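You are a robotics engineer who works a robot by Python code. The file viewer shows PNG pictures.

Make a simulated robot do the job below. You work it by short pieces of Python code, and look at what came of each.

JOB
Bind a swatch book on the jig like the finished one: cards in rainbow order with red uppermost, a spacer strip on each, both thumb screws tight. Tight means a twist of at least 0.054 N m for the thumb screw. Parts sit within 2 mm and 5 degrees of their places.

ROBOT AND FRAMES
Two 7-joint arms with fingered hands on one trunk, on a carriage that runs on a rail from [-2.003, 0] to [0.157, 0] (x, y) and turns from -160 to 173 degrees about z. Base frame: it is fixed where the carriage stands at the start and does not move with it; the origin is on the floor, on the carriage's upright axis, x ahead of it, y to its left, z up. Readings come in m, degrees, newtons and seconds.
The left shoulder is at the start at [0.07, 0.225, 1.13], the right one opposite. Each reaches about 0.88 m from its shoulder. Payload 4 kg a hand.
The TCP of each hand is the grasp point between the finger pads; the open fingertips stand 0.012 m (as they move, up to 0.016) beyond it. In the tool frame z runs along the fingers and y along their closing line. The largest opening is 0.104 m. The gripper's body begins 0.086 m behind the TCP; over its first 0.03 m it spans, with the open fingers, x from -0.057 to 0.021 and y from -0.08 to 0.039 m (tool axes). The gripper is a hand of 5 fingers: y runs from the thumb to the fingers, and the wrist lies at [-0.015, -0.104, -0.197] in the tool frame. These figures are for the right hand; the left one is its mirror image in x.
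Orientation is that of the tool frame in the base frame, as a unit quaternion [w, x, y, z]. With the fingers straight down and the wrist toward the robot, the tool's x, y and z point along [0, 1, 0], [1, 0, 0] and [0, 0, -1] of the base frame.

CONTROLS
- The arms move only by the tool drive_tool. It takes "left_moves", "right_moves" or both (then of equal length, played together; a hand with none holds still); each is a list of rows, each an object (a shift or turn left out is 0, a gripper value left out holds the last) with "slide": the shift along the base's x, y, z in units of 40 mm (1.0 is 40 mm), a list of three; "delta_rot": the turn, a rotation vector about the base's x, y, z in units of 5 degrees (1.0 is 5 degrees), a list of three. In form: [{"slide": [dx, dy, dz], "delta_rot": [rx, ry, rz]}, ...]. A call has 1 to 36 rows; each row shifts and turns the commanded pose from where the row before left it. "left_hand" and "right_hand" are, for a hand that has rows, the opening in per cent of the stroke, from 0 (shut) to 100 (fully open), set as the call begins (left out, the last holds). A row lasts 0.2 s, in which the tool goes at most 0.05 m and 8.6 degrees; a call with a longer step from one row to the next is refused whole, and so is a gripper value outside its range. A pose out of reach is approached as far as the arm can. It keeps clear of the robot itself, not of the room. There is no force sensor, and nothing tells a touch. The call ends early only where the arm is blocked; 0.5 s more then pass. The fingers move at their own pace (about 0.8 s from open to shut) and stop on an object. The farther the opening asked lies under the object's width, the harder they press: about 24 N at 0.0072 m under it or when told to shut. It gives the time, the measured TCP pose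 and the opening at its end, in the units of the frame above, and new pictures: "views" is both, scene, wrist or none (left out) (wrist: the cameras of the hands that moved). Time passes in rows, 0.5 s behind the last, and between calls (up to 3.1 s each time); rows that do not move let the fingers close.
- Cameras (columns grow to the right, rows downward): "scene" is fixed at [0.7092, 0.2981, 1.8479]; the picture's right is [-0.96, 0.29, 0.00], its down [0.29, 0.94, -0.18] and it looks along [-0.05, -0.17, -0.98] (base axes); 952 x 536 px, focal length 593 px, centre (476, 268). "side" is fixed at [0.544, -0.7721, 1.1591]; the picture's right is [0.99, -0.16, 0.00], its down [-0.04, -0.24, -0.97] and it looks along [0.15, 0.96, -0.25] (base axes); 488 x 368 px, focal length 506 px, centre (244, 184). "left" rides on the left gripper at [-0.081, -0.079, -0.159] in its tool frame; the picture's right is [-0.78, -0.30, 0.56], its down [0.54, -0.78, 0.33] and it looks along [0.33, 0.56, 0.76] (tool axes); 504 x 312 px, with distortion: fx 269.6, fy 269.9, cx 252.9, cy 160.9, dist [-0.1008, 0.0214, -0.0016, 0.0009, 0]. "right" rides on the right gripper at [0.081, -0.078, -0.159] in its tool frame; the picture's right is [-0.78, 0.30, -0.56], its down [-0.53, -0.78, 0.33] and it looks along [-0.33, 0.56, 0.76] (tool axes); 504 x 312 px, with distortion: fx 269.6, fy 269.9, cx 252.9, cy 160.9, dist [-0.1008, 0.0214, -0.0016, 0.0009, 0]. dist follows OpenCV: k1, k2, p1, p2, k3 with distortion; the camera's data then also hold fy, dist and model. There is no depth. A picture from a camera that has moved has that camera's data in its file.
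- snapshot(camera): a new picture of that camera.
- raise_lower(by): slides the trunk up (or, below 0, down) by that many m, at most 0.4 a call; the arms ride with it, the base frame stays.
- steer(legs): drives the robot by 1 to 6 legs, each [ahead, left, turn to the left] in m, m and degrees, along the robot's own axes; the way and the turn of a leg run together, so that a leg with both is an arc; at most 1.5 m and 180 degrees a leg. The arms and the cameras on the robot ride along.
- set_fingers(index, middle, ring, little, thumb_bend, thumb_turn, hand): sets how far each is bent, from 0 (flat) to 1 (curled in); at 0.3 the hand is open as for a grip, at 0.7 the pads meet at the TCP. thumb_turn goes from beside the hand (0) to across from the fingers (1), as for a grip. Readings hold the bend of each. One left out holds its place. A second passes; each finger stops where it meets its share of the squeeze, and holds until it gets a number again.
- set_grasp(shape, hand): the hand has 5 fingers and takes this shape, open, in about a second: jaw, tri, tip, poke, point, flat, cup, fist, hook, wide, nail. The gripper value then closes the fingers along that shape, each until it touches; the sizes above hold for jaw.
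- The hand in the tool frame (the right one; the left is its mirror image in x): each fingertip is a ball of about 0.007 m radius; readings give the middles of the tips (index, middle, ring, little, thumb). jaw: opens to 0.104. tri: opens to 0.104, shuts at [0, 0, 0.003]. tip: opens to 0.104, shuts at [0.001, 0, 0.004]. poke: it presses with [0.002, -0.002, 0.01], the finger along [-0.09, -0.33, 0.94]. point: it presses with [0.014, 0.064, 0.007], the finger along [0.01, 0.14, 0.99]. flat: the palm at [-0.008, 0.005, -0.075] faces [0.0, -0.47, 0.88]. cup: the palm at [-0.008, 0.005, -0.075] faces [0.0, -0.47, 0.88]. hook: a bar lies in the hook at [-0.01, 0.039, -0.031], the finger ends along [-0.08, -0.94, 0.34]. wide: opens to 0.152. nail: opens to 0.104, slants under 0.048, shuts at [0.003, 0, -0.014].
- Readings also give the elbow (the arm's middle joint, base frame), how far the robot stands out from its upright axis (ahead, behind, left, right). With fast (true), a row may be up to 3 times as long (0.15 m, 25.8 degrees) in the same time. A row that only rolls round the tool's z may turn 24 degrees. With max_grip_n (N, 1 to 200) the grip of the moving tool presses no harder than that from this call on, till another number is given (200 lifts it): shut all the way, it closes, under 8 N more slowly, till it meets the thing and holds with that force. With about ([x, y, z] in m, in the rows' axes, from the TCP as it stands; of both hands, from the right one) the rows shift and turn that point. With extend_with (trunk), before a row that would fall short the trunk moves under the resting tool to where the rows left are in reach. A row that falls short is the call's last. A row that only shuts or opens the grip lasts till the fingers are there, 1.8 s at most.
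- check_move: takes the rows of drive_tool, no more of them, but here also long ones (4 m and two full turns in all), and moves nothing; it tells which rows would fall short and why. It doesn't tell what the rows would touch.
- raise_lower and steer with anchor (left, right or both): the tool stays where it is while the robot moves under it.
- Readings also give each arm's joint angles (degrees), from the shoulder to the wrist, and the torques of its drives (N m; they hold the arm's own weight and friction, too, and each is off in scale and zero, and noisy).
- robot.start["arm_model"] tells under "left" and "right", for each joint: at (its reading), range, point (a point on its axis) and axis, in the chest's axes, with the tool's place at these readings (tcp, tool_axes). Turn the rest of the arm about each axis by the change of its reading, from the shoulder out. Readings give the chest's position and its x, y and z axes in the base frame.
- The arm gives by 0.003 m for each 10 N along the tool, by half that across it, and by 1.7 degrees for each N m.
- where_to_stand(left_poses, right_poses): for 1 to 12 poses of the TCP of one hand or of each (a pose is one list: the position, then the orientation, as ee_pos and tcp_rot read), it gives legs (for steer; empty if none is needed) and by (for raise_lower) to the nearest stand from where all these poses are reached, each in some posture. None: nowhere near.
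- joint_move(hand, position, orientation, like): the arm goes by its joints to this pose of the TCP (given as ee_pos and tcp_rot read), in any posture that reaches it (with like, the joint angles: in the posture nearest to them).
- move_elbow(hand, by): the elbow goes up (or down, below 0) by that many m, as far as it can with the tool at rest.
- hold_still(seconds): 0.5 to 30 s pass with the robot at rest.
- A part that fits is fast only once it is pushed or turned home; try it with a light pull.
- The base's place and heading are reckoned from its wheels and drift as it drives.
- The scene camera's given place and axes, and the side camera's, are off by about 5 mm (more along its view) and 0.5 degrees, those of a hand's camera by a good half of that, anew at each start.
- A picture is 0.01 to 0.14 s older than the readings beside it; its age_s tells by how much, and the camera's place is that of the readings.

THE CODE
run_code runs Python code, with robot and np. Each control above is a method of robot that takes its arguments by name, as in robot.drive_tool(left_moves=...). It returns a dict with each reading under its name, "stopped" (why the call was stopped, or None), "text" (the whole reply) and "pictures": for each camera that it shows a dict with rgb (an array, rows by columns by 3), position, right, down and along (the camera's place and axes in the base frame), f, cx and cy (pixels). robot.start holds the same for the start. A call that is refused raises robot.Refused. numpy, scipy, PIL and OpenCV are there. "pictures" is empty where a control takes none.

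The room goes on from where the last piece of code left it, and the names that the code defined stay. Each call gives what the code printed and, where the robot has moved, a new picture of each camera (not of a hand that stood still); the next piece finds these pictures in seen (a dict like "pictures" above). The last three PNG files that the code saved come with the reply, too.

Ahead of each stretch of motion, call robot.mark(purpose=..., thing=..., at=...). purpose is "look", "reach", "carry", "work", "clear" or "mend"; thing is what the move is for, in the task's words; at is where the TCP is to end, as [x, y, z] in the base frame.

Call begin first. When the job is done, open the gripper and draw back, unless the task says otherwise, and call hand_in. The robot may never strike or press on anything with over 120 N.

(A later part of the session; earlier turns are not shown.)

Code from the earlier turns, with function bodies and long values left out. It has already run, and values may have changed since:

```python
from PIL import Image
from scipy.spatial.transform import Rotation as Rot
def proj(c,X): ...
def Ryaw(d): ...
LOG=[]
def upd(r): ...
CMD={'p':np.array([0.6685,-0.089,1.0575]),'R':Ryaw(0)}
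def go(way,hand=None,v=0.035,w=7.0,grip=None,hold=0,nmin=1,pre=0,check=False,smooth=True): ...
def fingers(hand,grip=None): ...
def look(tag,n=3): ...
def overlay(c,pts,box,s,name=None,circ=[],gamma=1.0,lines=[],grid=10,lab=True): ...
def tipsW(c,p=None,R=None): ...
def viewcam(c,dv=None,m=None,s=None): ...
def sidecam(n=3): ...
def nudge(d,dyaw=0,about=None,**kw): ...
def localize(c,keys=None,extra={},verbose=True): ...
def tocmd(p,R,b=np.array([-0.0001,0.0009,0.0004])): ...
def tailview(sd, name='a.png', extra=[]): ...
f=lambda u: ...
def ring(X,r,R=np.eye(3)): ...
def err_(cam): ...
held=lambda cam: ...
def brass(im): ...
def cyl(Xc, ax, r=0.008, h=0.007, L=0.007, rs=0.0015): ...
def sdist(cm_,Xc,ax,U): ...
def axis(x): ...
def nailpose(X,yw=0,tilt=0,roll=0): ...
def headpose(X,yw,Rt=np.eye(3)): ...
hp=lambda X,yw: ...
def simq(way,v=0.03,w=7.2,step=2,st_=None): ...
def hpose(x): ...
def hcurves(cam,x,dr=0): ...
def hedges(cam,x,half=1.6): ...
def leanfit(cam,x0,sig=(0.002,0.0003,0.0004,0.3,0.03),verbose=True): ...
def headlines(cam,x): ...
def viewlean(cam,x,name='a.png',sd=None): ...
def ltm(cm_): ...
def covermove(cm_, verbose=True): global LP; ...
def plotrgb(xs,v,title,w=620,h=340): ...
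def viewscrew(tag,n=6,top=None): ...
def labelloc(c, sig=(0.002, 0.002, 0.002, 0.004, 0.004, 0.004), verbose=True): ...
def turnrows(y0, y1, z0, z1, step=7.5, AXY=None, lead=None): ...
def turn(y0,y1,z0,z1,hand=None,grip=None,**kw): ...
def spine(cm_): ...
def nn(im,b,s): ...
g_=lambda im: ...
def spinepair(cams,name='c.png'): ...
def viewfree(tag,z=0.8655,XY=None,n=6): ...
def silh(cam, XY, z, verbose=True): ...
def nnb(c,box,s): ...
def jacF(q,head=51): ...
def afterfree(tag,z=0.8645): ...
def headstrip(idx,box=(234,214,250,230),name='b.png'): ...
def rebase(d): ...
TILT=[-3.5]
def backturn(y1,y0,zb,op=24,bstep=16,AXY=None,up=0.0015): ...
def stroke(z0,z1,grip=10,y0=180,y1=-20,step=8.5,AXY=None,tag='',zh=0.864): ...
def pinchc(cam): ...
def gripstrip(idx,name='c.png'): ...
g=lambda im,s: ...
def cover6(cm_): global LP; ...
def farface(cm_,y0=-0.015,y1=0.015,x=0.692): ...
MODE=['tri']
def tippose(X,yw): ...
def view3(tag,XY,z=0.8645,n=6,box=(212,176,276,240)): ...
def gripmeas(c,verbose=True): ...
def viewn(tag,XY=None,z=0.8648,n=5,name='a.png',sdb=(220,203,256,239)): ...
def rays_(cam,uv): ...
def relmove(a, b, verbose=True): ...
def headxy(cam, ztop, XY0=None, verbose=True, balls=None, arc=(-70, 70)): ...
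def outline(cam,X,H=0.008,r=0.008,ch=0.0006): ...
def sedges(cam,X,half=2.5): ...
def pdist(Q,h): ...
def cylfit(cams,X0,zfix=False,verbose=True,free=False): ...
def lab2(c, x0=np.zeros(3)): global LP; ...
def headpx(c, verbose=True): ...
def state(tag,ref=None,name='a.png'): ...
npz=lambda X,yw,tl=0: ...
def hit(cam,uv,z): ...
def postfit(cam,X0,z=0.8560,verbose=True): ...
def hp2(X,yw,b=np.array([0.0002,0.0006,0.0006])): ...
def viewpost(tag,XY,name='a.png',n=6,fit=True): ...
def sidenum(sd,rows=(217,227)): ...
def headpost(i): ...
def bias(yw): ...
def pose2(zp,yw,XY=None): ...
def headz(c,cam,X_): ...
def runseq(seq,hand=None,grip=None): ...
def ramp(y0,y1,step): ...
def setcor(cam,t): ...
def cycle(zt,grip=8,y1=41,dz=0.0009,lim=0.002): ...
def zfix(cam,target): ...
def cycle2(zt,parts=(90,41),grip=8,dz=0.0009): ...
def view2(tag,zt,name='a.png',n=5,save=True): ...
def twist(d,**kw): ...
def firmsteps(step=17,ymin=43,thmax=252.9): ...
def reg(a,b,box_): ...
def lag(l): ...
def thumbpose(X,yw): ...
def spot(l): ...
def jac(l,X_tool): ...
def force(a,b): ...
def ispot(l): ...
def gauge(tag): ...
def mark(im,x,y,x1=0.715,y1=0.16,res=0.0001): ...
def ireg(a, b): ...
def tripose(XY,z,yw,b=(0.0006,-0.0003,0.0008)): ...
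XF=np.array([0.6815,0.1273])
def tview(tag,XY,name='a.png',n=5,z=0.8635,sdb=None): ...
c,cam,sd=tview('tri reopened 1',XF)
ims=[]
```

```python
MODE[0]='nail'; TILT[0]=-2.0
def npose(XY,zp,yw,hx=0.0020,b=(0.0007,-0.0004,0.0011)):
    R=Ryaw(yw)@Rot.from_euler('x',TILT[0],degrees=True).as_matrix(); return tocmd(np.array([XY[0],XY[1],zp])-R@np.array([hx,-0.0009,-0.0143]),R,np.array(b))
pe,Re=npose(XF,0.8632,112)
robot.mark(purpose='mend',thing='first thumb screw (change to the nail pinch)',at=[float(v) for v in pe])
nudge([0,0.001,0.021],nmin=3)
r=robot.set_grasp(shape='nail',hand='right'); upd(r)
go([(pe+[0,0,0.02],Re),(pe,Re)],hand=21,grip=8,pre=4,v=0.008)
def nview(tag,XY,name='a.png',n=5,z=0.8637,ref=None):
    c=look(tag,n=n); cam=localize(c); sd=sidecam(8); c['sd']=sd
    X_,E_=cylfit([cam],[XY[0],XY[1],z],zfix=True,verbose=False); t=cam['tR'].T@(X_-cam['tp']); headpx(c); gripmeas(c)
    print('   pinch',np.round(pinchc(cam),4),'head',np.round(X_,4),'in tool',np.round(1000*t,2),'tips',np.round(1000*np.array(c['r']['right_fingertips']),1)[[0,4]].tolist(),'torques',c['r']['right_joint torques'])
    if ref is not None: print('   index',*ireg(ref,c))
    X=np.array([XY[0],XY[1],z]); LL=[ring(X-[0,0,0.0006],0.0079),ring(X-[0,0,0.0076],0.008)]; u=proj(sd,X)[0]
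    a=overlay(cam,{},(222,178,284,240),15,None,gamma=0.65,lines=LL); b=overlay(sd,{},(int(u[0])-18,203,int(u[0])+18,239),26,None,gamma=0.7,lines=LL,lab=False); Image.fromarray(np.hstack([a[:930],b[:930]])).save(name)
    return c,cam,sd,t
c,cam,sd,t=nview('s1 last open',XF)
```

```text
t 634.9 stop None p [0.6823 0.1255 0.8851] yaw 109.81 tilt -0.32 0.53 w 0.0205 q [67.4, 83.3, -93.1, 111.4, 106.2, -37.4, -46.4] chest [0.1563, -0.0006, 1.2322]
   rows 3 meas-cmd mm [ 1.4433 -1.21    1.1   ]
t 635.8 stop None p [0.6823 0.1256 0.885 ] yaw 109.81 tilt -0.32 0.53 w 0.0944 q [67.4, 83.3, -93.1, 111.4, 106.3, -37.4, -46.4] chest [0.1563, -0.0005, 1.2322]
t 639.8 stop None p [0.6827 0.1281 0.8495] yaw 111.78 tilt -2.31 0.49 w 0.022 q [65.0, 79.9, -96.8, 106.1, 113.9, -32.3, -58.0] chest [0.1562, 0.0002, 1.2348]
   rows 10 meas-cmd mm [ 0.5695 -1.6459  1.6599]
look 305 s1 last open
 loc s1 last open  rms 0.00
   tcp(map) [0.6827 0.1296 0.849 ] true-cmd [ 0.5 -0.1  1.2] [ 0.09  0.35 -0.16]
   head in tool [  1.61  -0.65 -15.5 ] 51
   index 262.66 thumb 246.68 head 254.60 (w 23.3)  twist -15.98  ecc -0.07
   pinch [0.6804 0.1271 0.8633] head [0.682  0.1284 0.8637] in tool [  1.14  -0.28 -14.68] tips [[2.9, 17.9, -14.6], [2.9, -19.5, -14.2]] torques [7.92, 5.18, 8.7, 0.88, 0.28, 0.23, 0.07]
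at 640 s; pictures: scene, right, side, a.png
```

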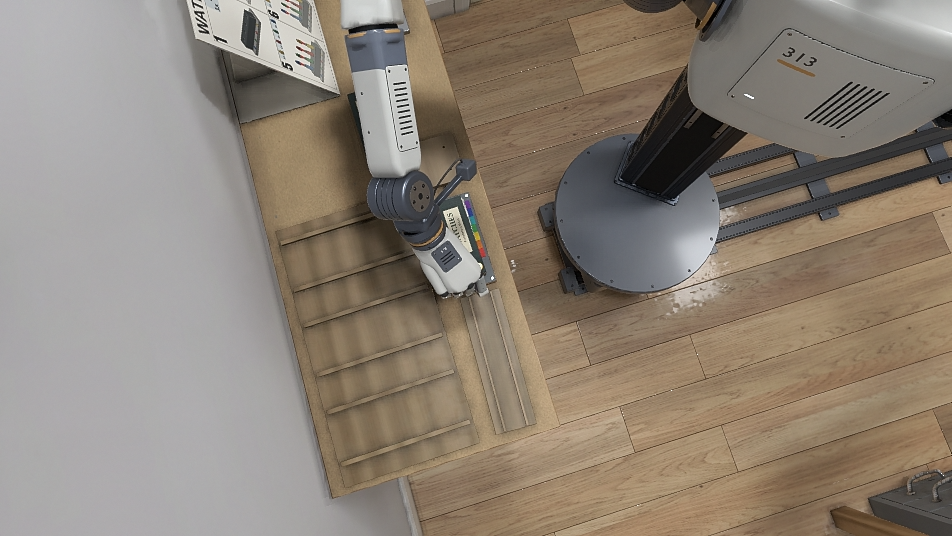

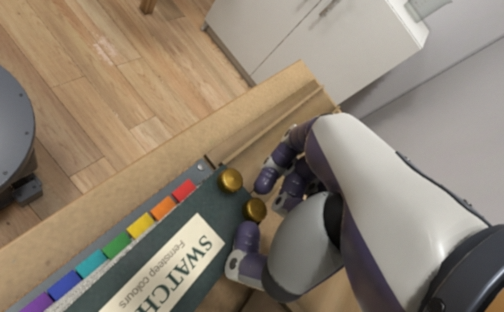

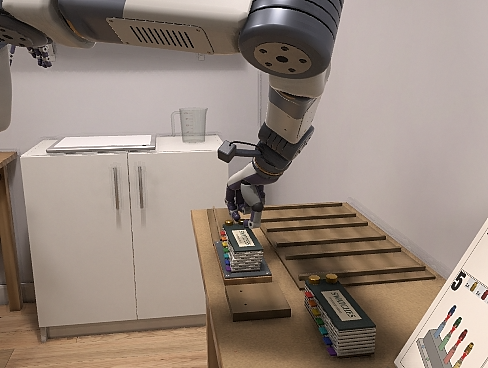

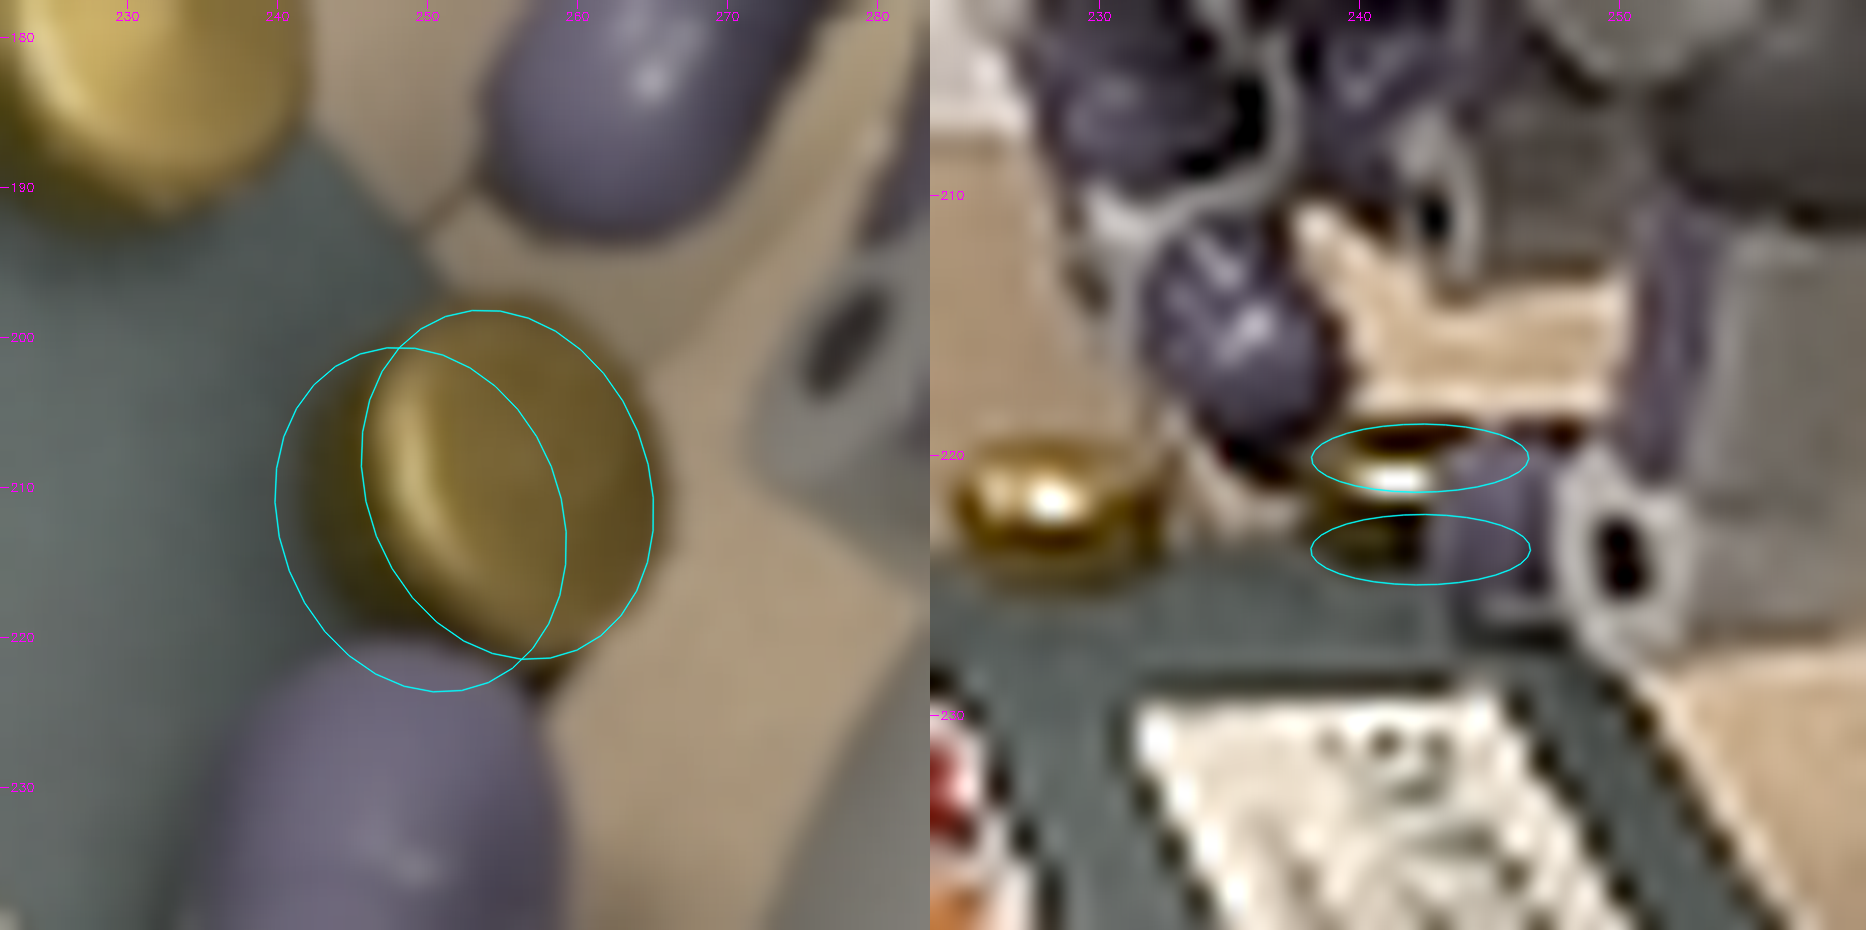

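```python
robot.mark(purpose='work',thing='first thumb screw (tighten)',at=[float(v) for v in CMD['p']+[0.0008,0.0003,-0.003]])
nudge([0.0008,0.0002,-0.0024],nmin=2); fingers(0,7)
c,cam,sd,t=nview('s1 last light',XF)
if abs(t[0]-0.0021)<0.0011:
    fingers(0,20); c,cam,sd,t=nview('s1 last firm',XF); REF=c
```

```text
t 640.5 stop None p [0.6842 0.1297 0.8476] yaw 111.78 tilt -2.31 0.49 w 0.022 q [64.9, 79.7, -96.7, 105.7, 114.1, -32.3, -58.3] chest [0.156, 0.0001, 1.2349]
   rows 2 meas-cmd mm [ 1.2695 -0.2459  2.1599]
t 641.4 stop None p [0.6842 0.1292 0.8471] yaw 111.78 tilt -2.20 0.51 w 0.0158 q [64.9, 79.7, -96.7, 105.7, 114.1, -32.3, -58.3] chest [0.1561, -0.0001, 1.2348]
   tips [[0.003, 0.0152, -0.0138], [-0.0077, -0.0035, -0.047], [-0.0247, -0.0065, -0.0552], [-0.0367, -0.0075, -0.0621], [0.0018, -0.0134, -0.0154]] [0.73, 0.93, 0.95, 0.96, 0.5, 1.0]
look 306 s1 last light
 loc s1 last light  rms 0.00
   tcp(map) [0.6838 0.1296 0.8464] true-cmd [ 0.8 -0.3  1. ] [ 0.05  0.38 -0.15]
   head in tool [  1.97   1.27 -15.42] 37
   index 261.89 thumb 250.16 head 255.15 (w 23.1)  twist -11.72  ecc -0.88
   pinch [0.6815 0.1272 0.8607] head [0.6813 0.1282 0.8637] in tool [  2.94   0.29 -17.28] tips [[3.0, 15.2, -13.8], [1.8, -13.4, -15.4]] torques [7.05, 4.9, 8.17, 0.54, 0.45, 0.28, -0.05]
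t 642.4 stop None p [0.6834 0.1293 0.8467] yaw 111.89 tilt -2.42 0.46 w 0.0099 q [64.8, 79.6, -96.7, 105.6, 114.3, -32.2, -58.5] chest [0.1561, 0.0003, 1.2349]
   tips [[0.0024, 0.0117, -0.0135], [-0.0077, -0.0031, -0.0547], [-0.0244, -0.0066, -0.0631], [-0.0362, -0.0077, -0.0681], [0.0024, -0.0098, -0.0159]] [0.74, 0.98, 1.0, 1.0, 0.5, 1.0]
look 307 s1 last firm
 loc s1 last firm  rms 0.00
   tcp(map) [0.6836 0.1308 0.8471] true-cmd [0.7 0.8 1.7] [ 0.14  0.41 -0.13]
   head in tool [  2.16   0.29 -15.46] 32
   index 261.00 thumb 250.98 head 255.46 (w 18.7)  twist -10.02  ecc -0.53
   pinch [0.6814 0.1283 0.8614] head [0.6815 0.1289 0.8637] in tool [  2.75  -0.3  -16.58] tips [[2.4, 11.7, -13.5], [2.4, -9.8, -15.9]] torques [7.79, 6.44, 7.96, 0.11, 0.18, 0.09, 0.11]
at 643 s; pictures: scene, right, side, a.png
```

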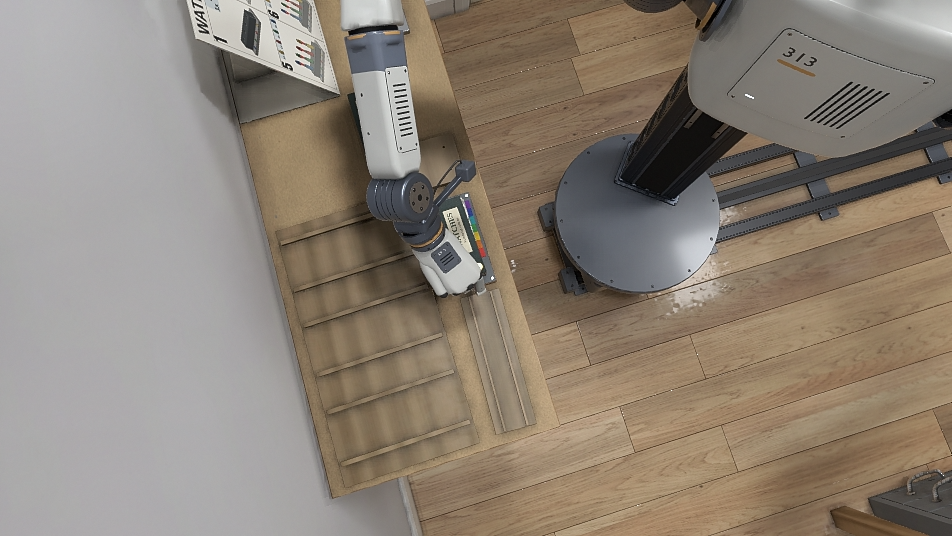

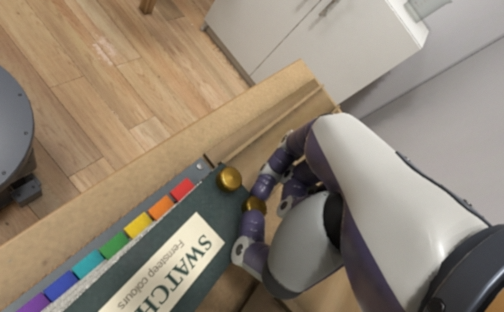

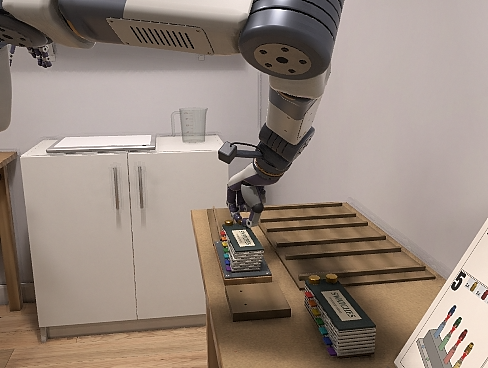

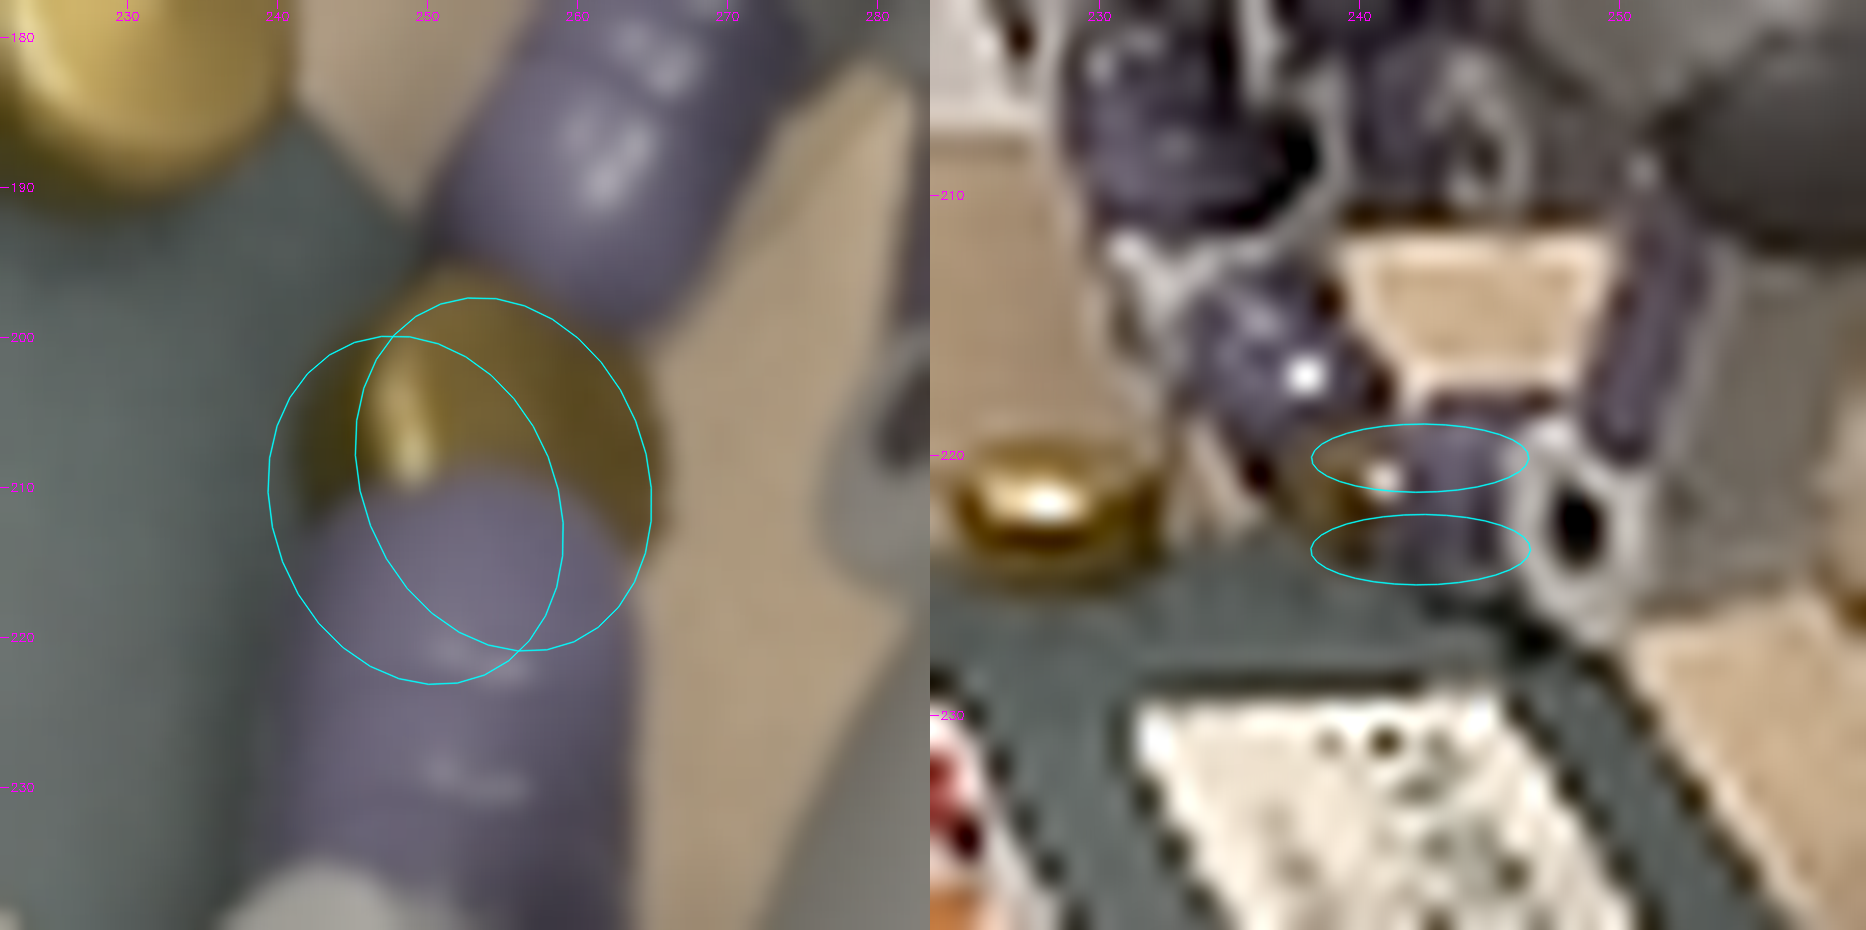

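```python
robot.mark(purpose='mend',thing='first thumb screw (nails on its rim)',at=[float(v) for v in CMD['p']+[0,-0.001,0.002]])
nudge([0,-0.0012,0.0028],hand=19,grip=8,pre=2,nmin=2)
c,cam,sd,t=nview('s1 last open b',XF)
```

```text
t 644.5 stop None p [0.6828 0.1286 0.8508] yaw 111.67 tilt -2.20 0.51 w 0.0199 q [65.0, 80.2, -96.6, 106.2, 113.9, -32.6, -58.0] chest [0.1561, 0.0002, 1.2348]
   rows 4 meas-cmd mm [-0.1305 -0.1459  2.5599]
look 308 s1 last open b
 loc s1 last open b j_ln rms 0.03
   tcp(map) [0.6833 0.1289 0.8502] true-cmd [0.4 0.2 2. ] [ 0.06  0.37 -0.22]
   head in tool [  2.8   -0.7  -15.49] 49
   index 262.10 thumb 248.24 head 253.42 (w 24.0)  twist -13.85  ecc -1.75
   pinch [0.681  0.1265 0.8645] head [0.6817 0.1282 0.8637] in tool [  1.79   0.4  -13.47] tips [[3.2, 16.7, -14.7], [2.0, -16.7, -15.7]] torques [7.89, 4.83, 8.37, 1.28, 0.45, 0.4, 0.12]
at 644 s; pictures: scene, right, side, a.png
```

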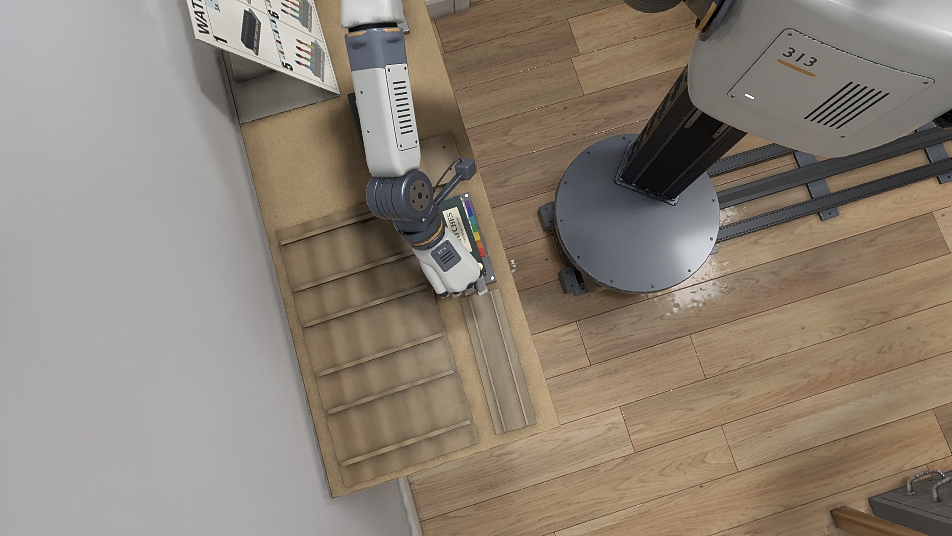

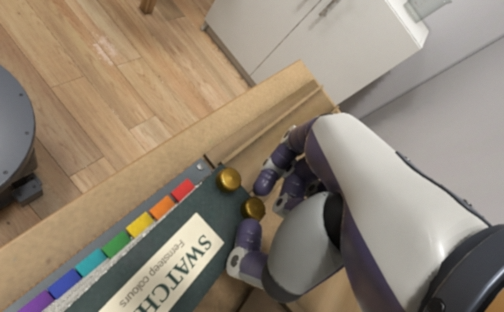

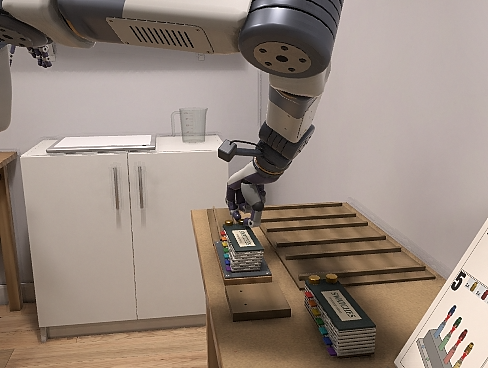

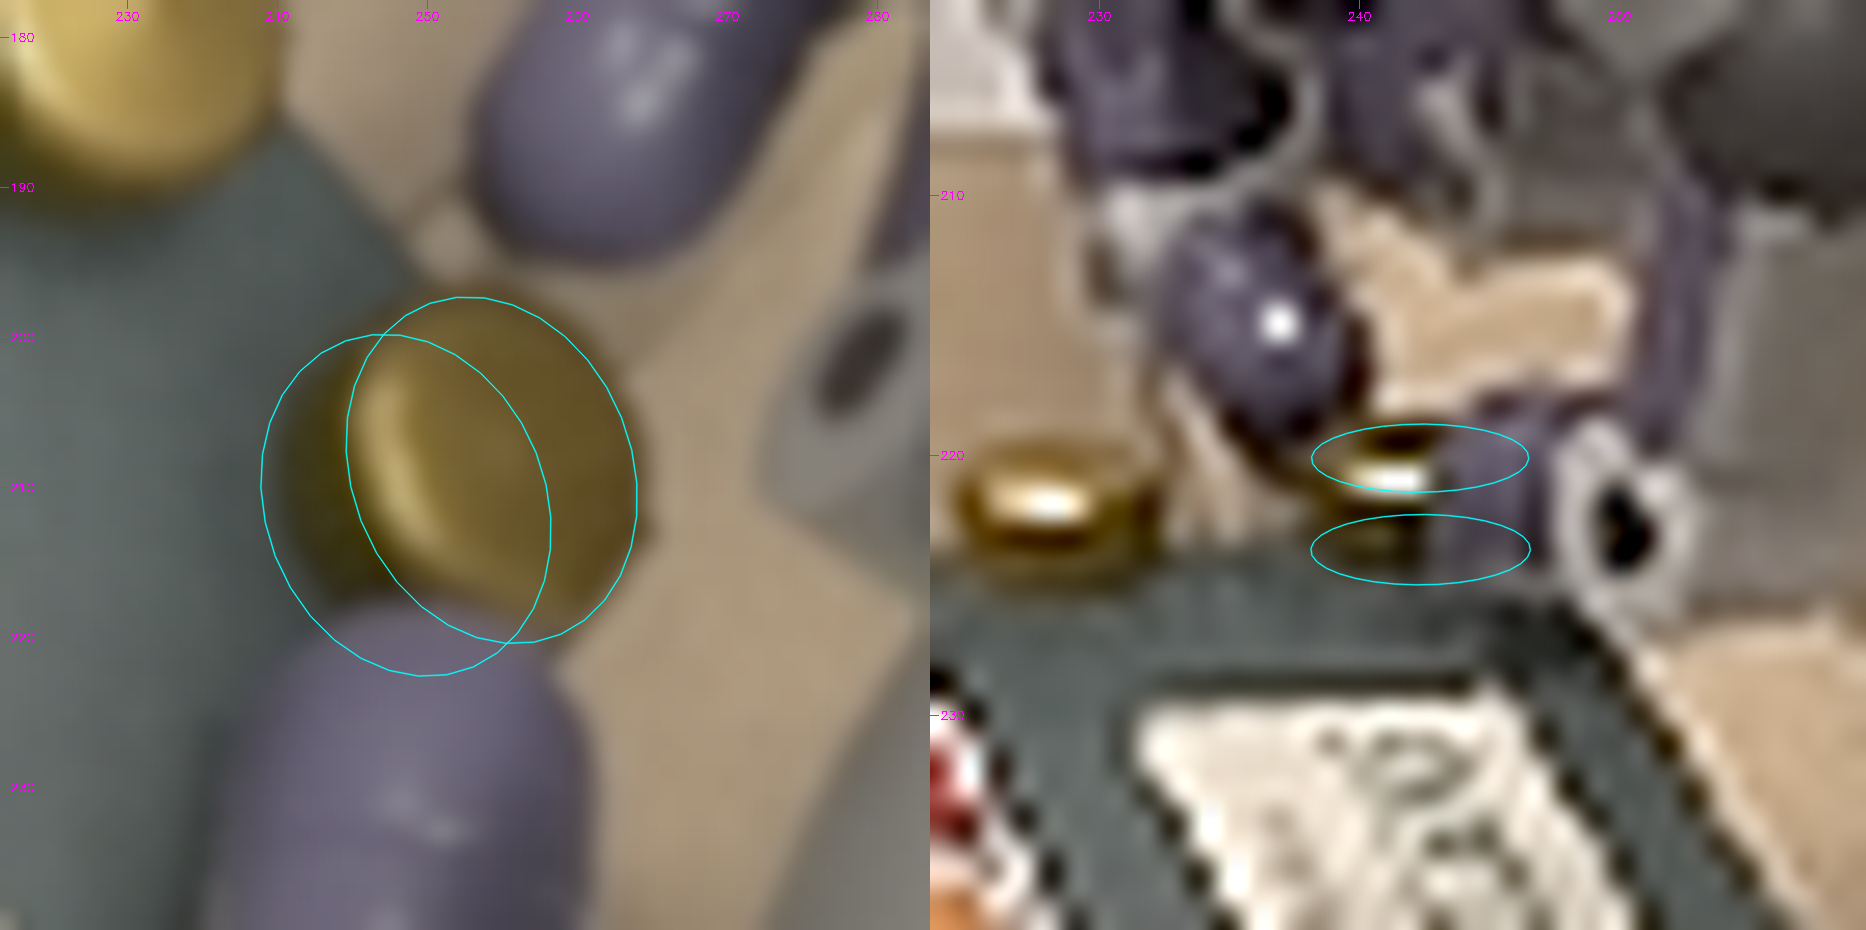

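```python
robot.mark(purpose='work',thing='first thumb screw (tighten)',at=[float(v) for v in CMD['p']+[0,0,-0.003]])
nudge([0,0,-0.0012],hand=0,grip=8,nmin=2,hold=2)
c,cam,sd,t=nview('s1 last light b',XF)
```

```text
t 646.4 stop None p [0.6826 0.1288 0.8508] yaw 111.67 tilt -2.31 0.49 w 0.0116 q [65.0, 80.1, -96.5, 106.2, 114.0, -32.5, -58.1] chest [0.1559, 0.0002, 1.2348]
   rows 4 meas-cmd mm [-0.3305  0.0541  3.7599]
look 309 s1 last light b
 loc s1 last light b  rms 0.00
   tcp(map) [0.683  0.1288 0.8496] true-cmd [0.  0.  2.6] [ 0.1   0.38 -0.21]
   head in tool [  2.83  -2.1  -15.55] 35
   index 260.78 thumb 249.41 head 253.13 (w 23.9)  twist -11.37  ecc -1.96
   pinch [0.6807 0.1263 0.8639] head [0.6818 0.1262 0.8637] in tool [  2.08  -1.38 -14.11] tips [[3.2, 13.6, -13.5], [3.1, -14.5, -15.1]] torques [6.29, 5.23, 6.93, 1.26, 0.06, 0.24, 0.04]
at 646 s; pictures: scene, right, side, a.png
```

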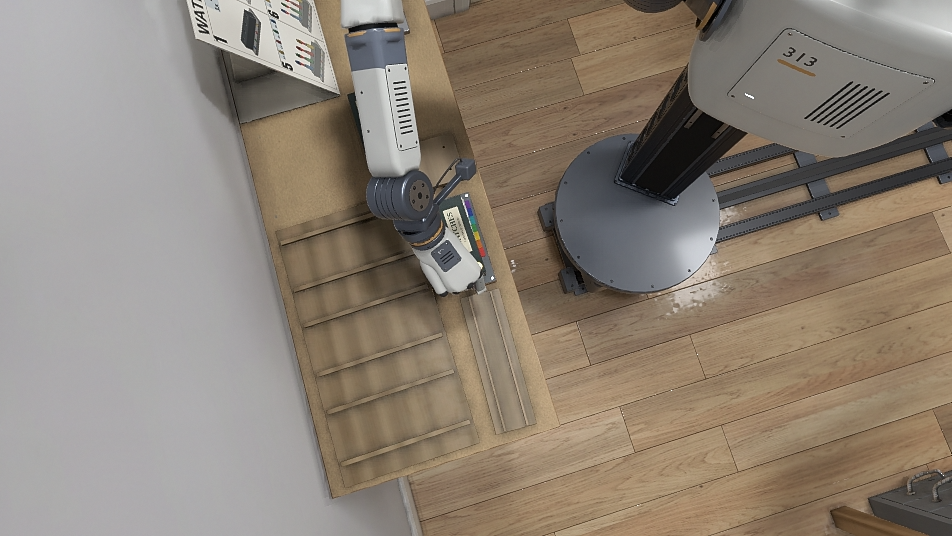

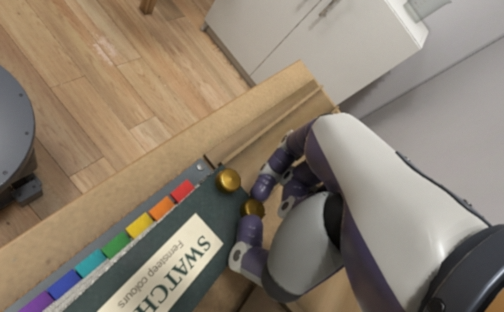

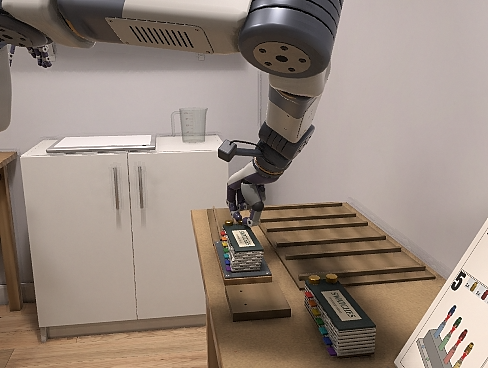

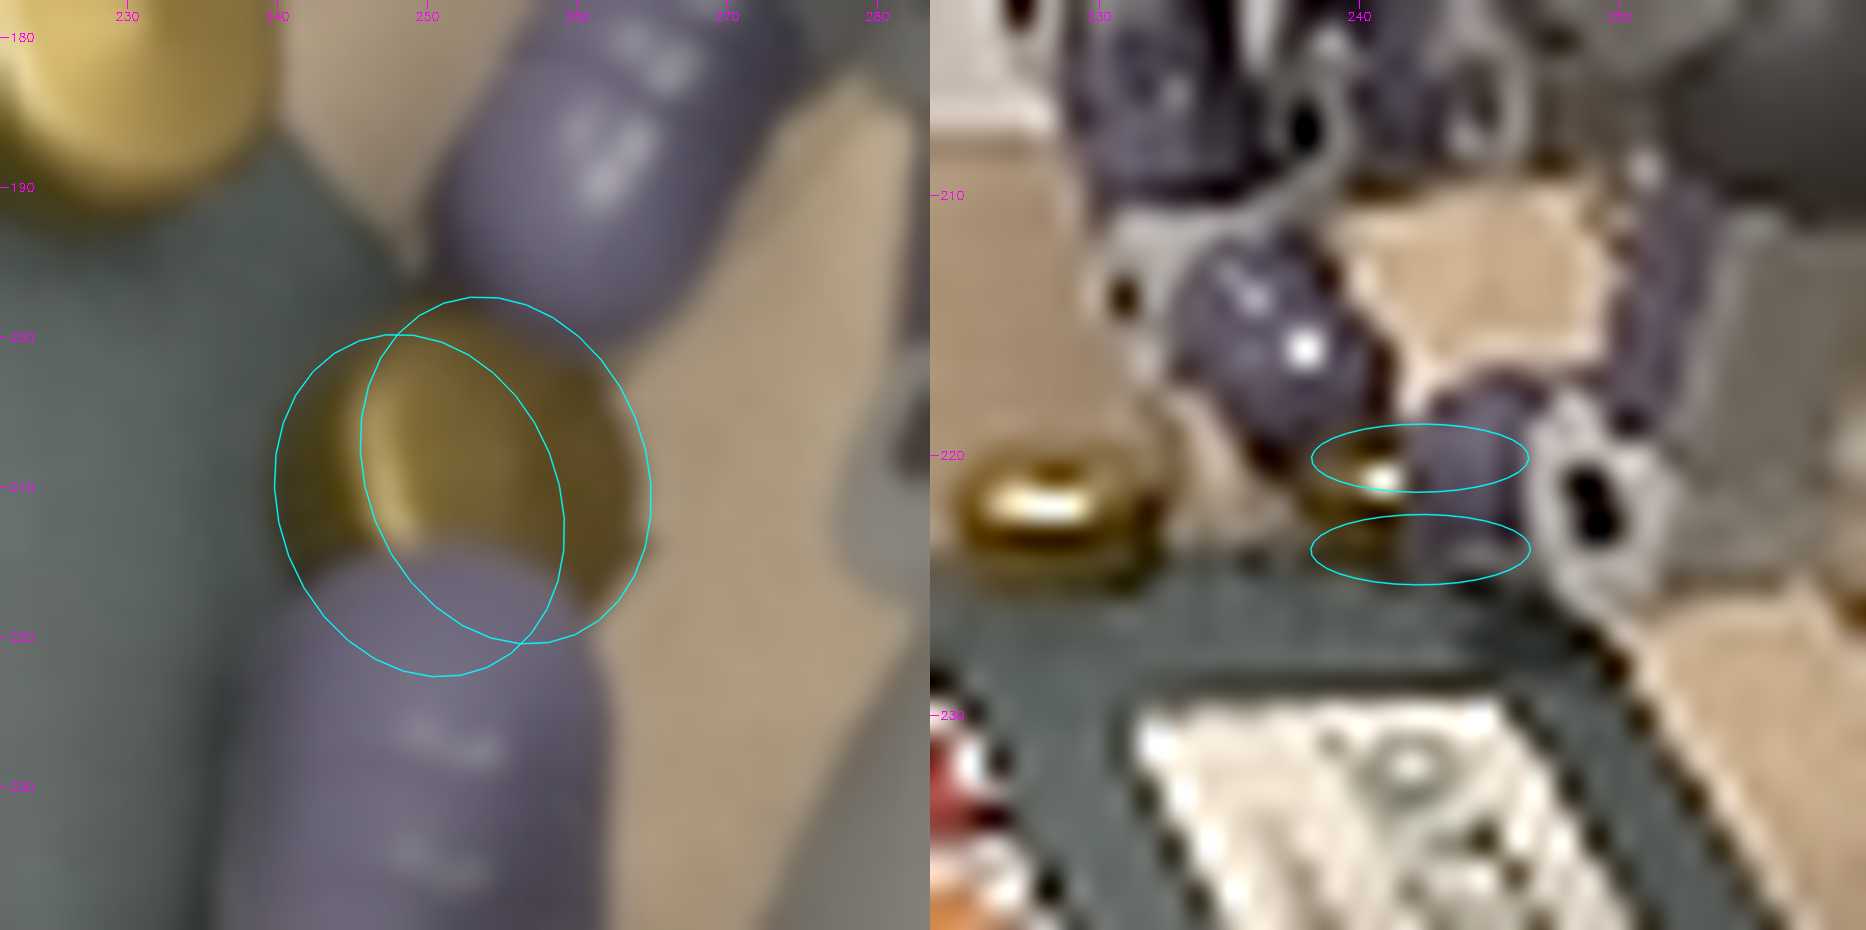

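```python
import inspect
robot.mark(purpose='work',thing='thumb screw',at=[float(v) for v in CMD['p']+[0,0,-0.0018]])
nudge([0,0,-0.0018],nmin=2); fingers(0,20); REF=nview('firm',XF)[0]
```

```text
t 647.0 stop None p [0.683  0.1288 0.8504] yaw 111.67 tilt -2.51 0.34 w 0.0116 q [64.8, 80.0, -96.5, 105.9, 114.3, -32.5, -58.5] chest [0.155, 0.0003, 1.2352]
   rows 2 meas-cmd mm [0.0695 0.0541 5.1599]
t 647.7 stop None p [0.6833 0.1286 0.8504] yaw 111.67 tilt -2.51 0.34 w 0.0112 q [64.8, 80.1, -96.4, 105.9, 114.4, -32.5, -58.6] chest [0.1552, 0.0004, 1.2351]
   tips [[0.0029, 0.0115, -0.0139], [-0.008, -0.0021, -0.0578], [-0.0257, -0.004, -0.065], [-0.0373, -0.006, -0.0701], [0.0034, -0.0141, -0.0164]] [0.74, 1.0, 1.0, 1.0, 0.5, 1.0]
look 310 firm
 loc firm  rms 0.00
   tcp(map) [0.6833 0.1285 0.8484] true-cmd [ 0.4 -0.2  3.2] [ 0.18  0.33 -0.22]
   head in tool [  3.2   -1.65 -15.53] 35
   index 260.39 thumb 248.99 head 253.01 (w 24.3)  twist -11.39  ecc -1.68
   pinch [0.681  0.126  0.8627] head [0.6815 0.1252 0.8637] in tool [  2.99  -1.78 -15.36] tips [[2.9, 11.5, -13.9], [3.4, -14.1, -16.4]] torques [5.53, 5.13, 5.03, -0.16, -0.17, -0.05, 0.03]
at 648 s; pictures: scene, side, a.png
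```

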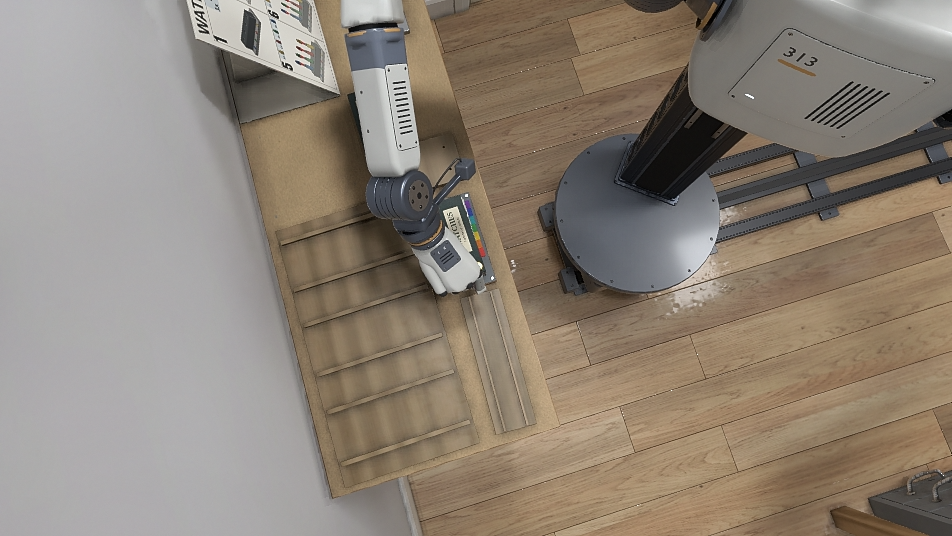

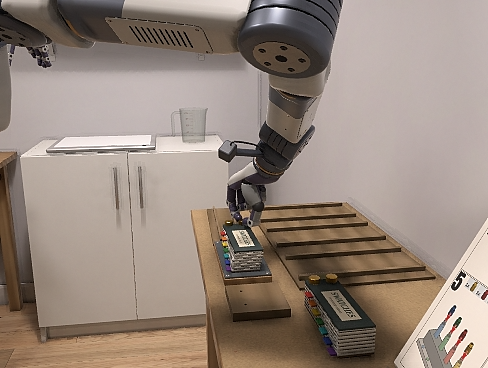

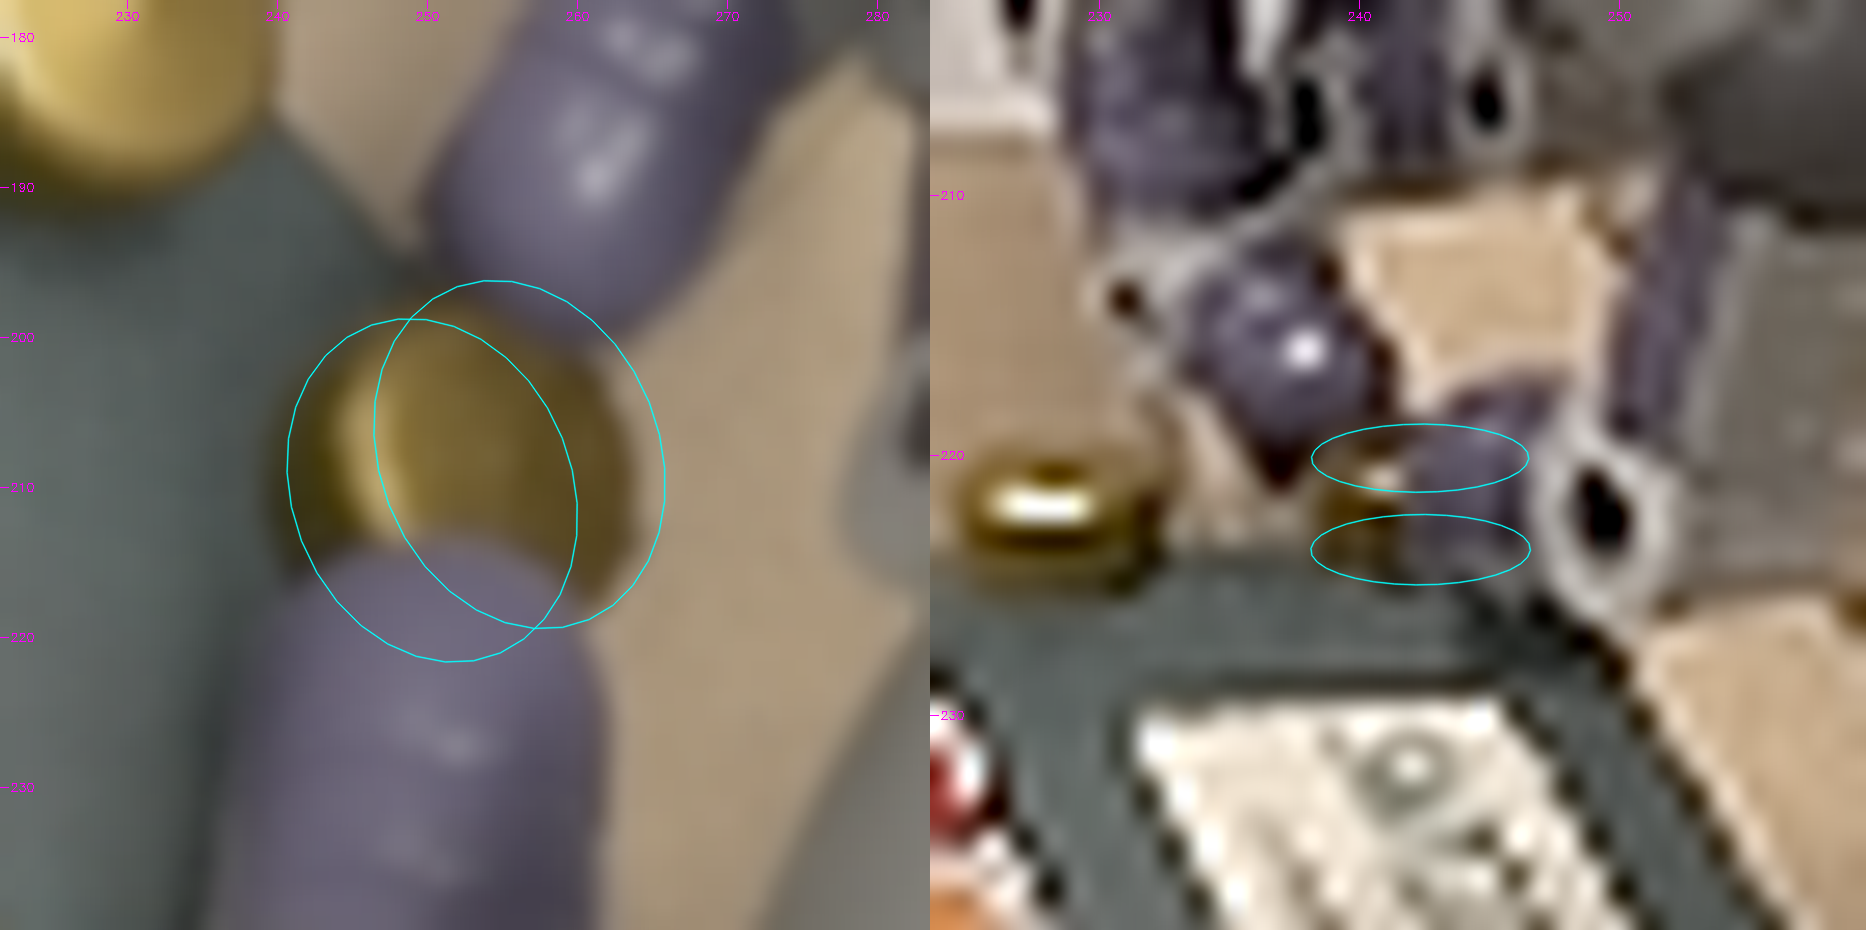

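```python
twist(-16,nmin=3); c1=nview('tw16',XF,ref=REF)[0]
```

```text
t 648.7 stop None p [0.6838 0.1274 0.8494] yaw 96.30 tilt -2.54 0.32 w 0.0111 q [65.3, 82.7, -99.3, 111.9, 92.7, -22.6, -27.0] chest [0.1551, 0.0003, 1.2351]
   rows 3 meas-cmd mm [ 0.2021 -0.623   4.1599]
look 311 tw16
 loc tw16  rms 0.00
   tcp(map) [0.6839 0.1281 0.848 ] true-cmd [0.3 0.1 2.8] [0.37 0.27 0.2 ]
   head in tool [  2.18  -1.5  -15.53] 36
   index 259.62 thumb 252.42 head 254.10 (w 23.9)  twist -7.20  ecc -1.92
   pinch [0.681  0.1263 0.8623] head [0.6819 0.1256 0.8637] in tool [  2.29  -1.64 -15.77] tips [[4.4, 12.3, -12.7], [0.3, -14.3, -16.1]] torques [5.29, 5.2, 5.14, -0.13, -0.27, 0.13, 0.0]
   index [-0.68 -0.37] out 0.58 in 0.07 mm
at 649 s; pictures: scene, right, side, a.png
```

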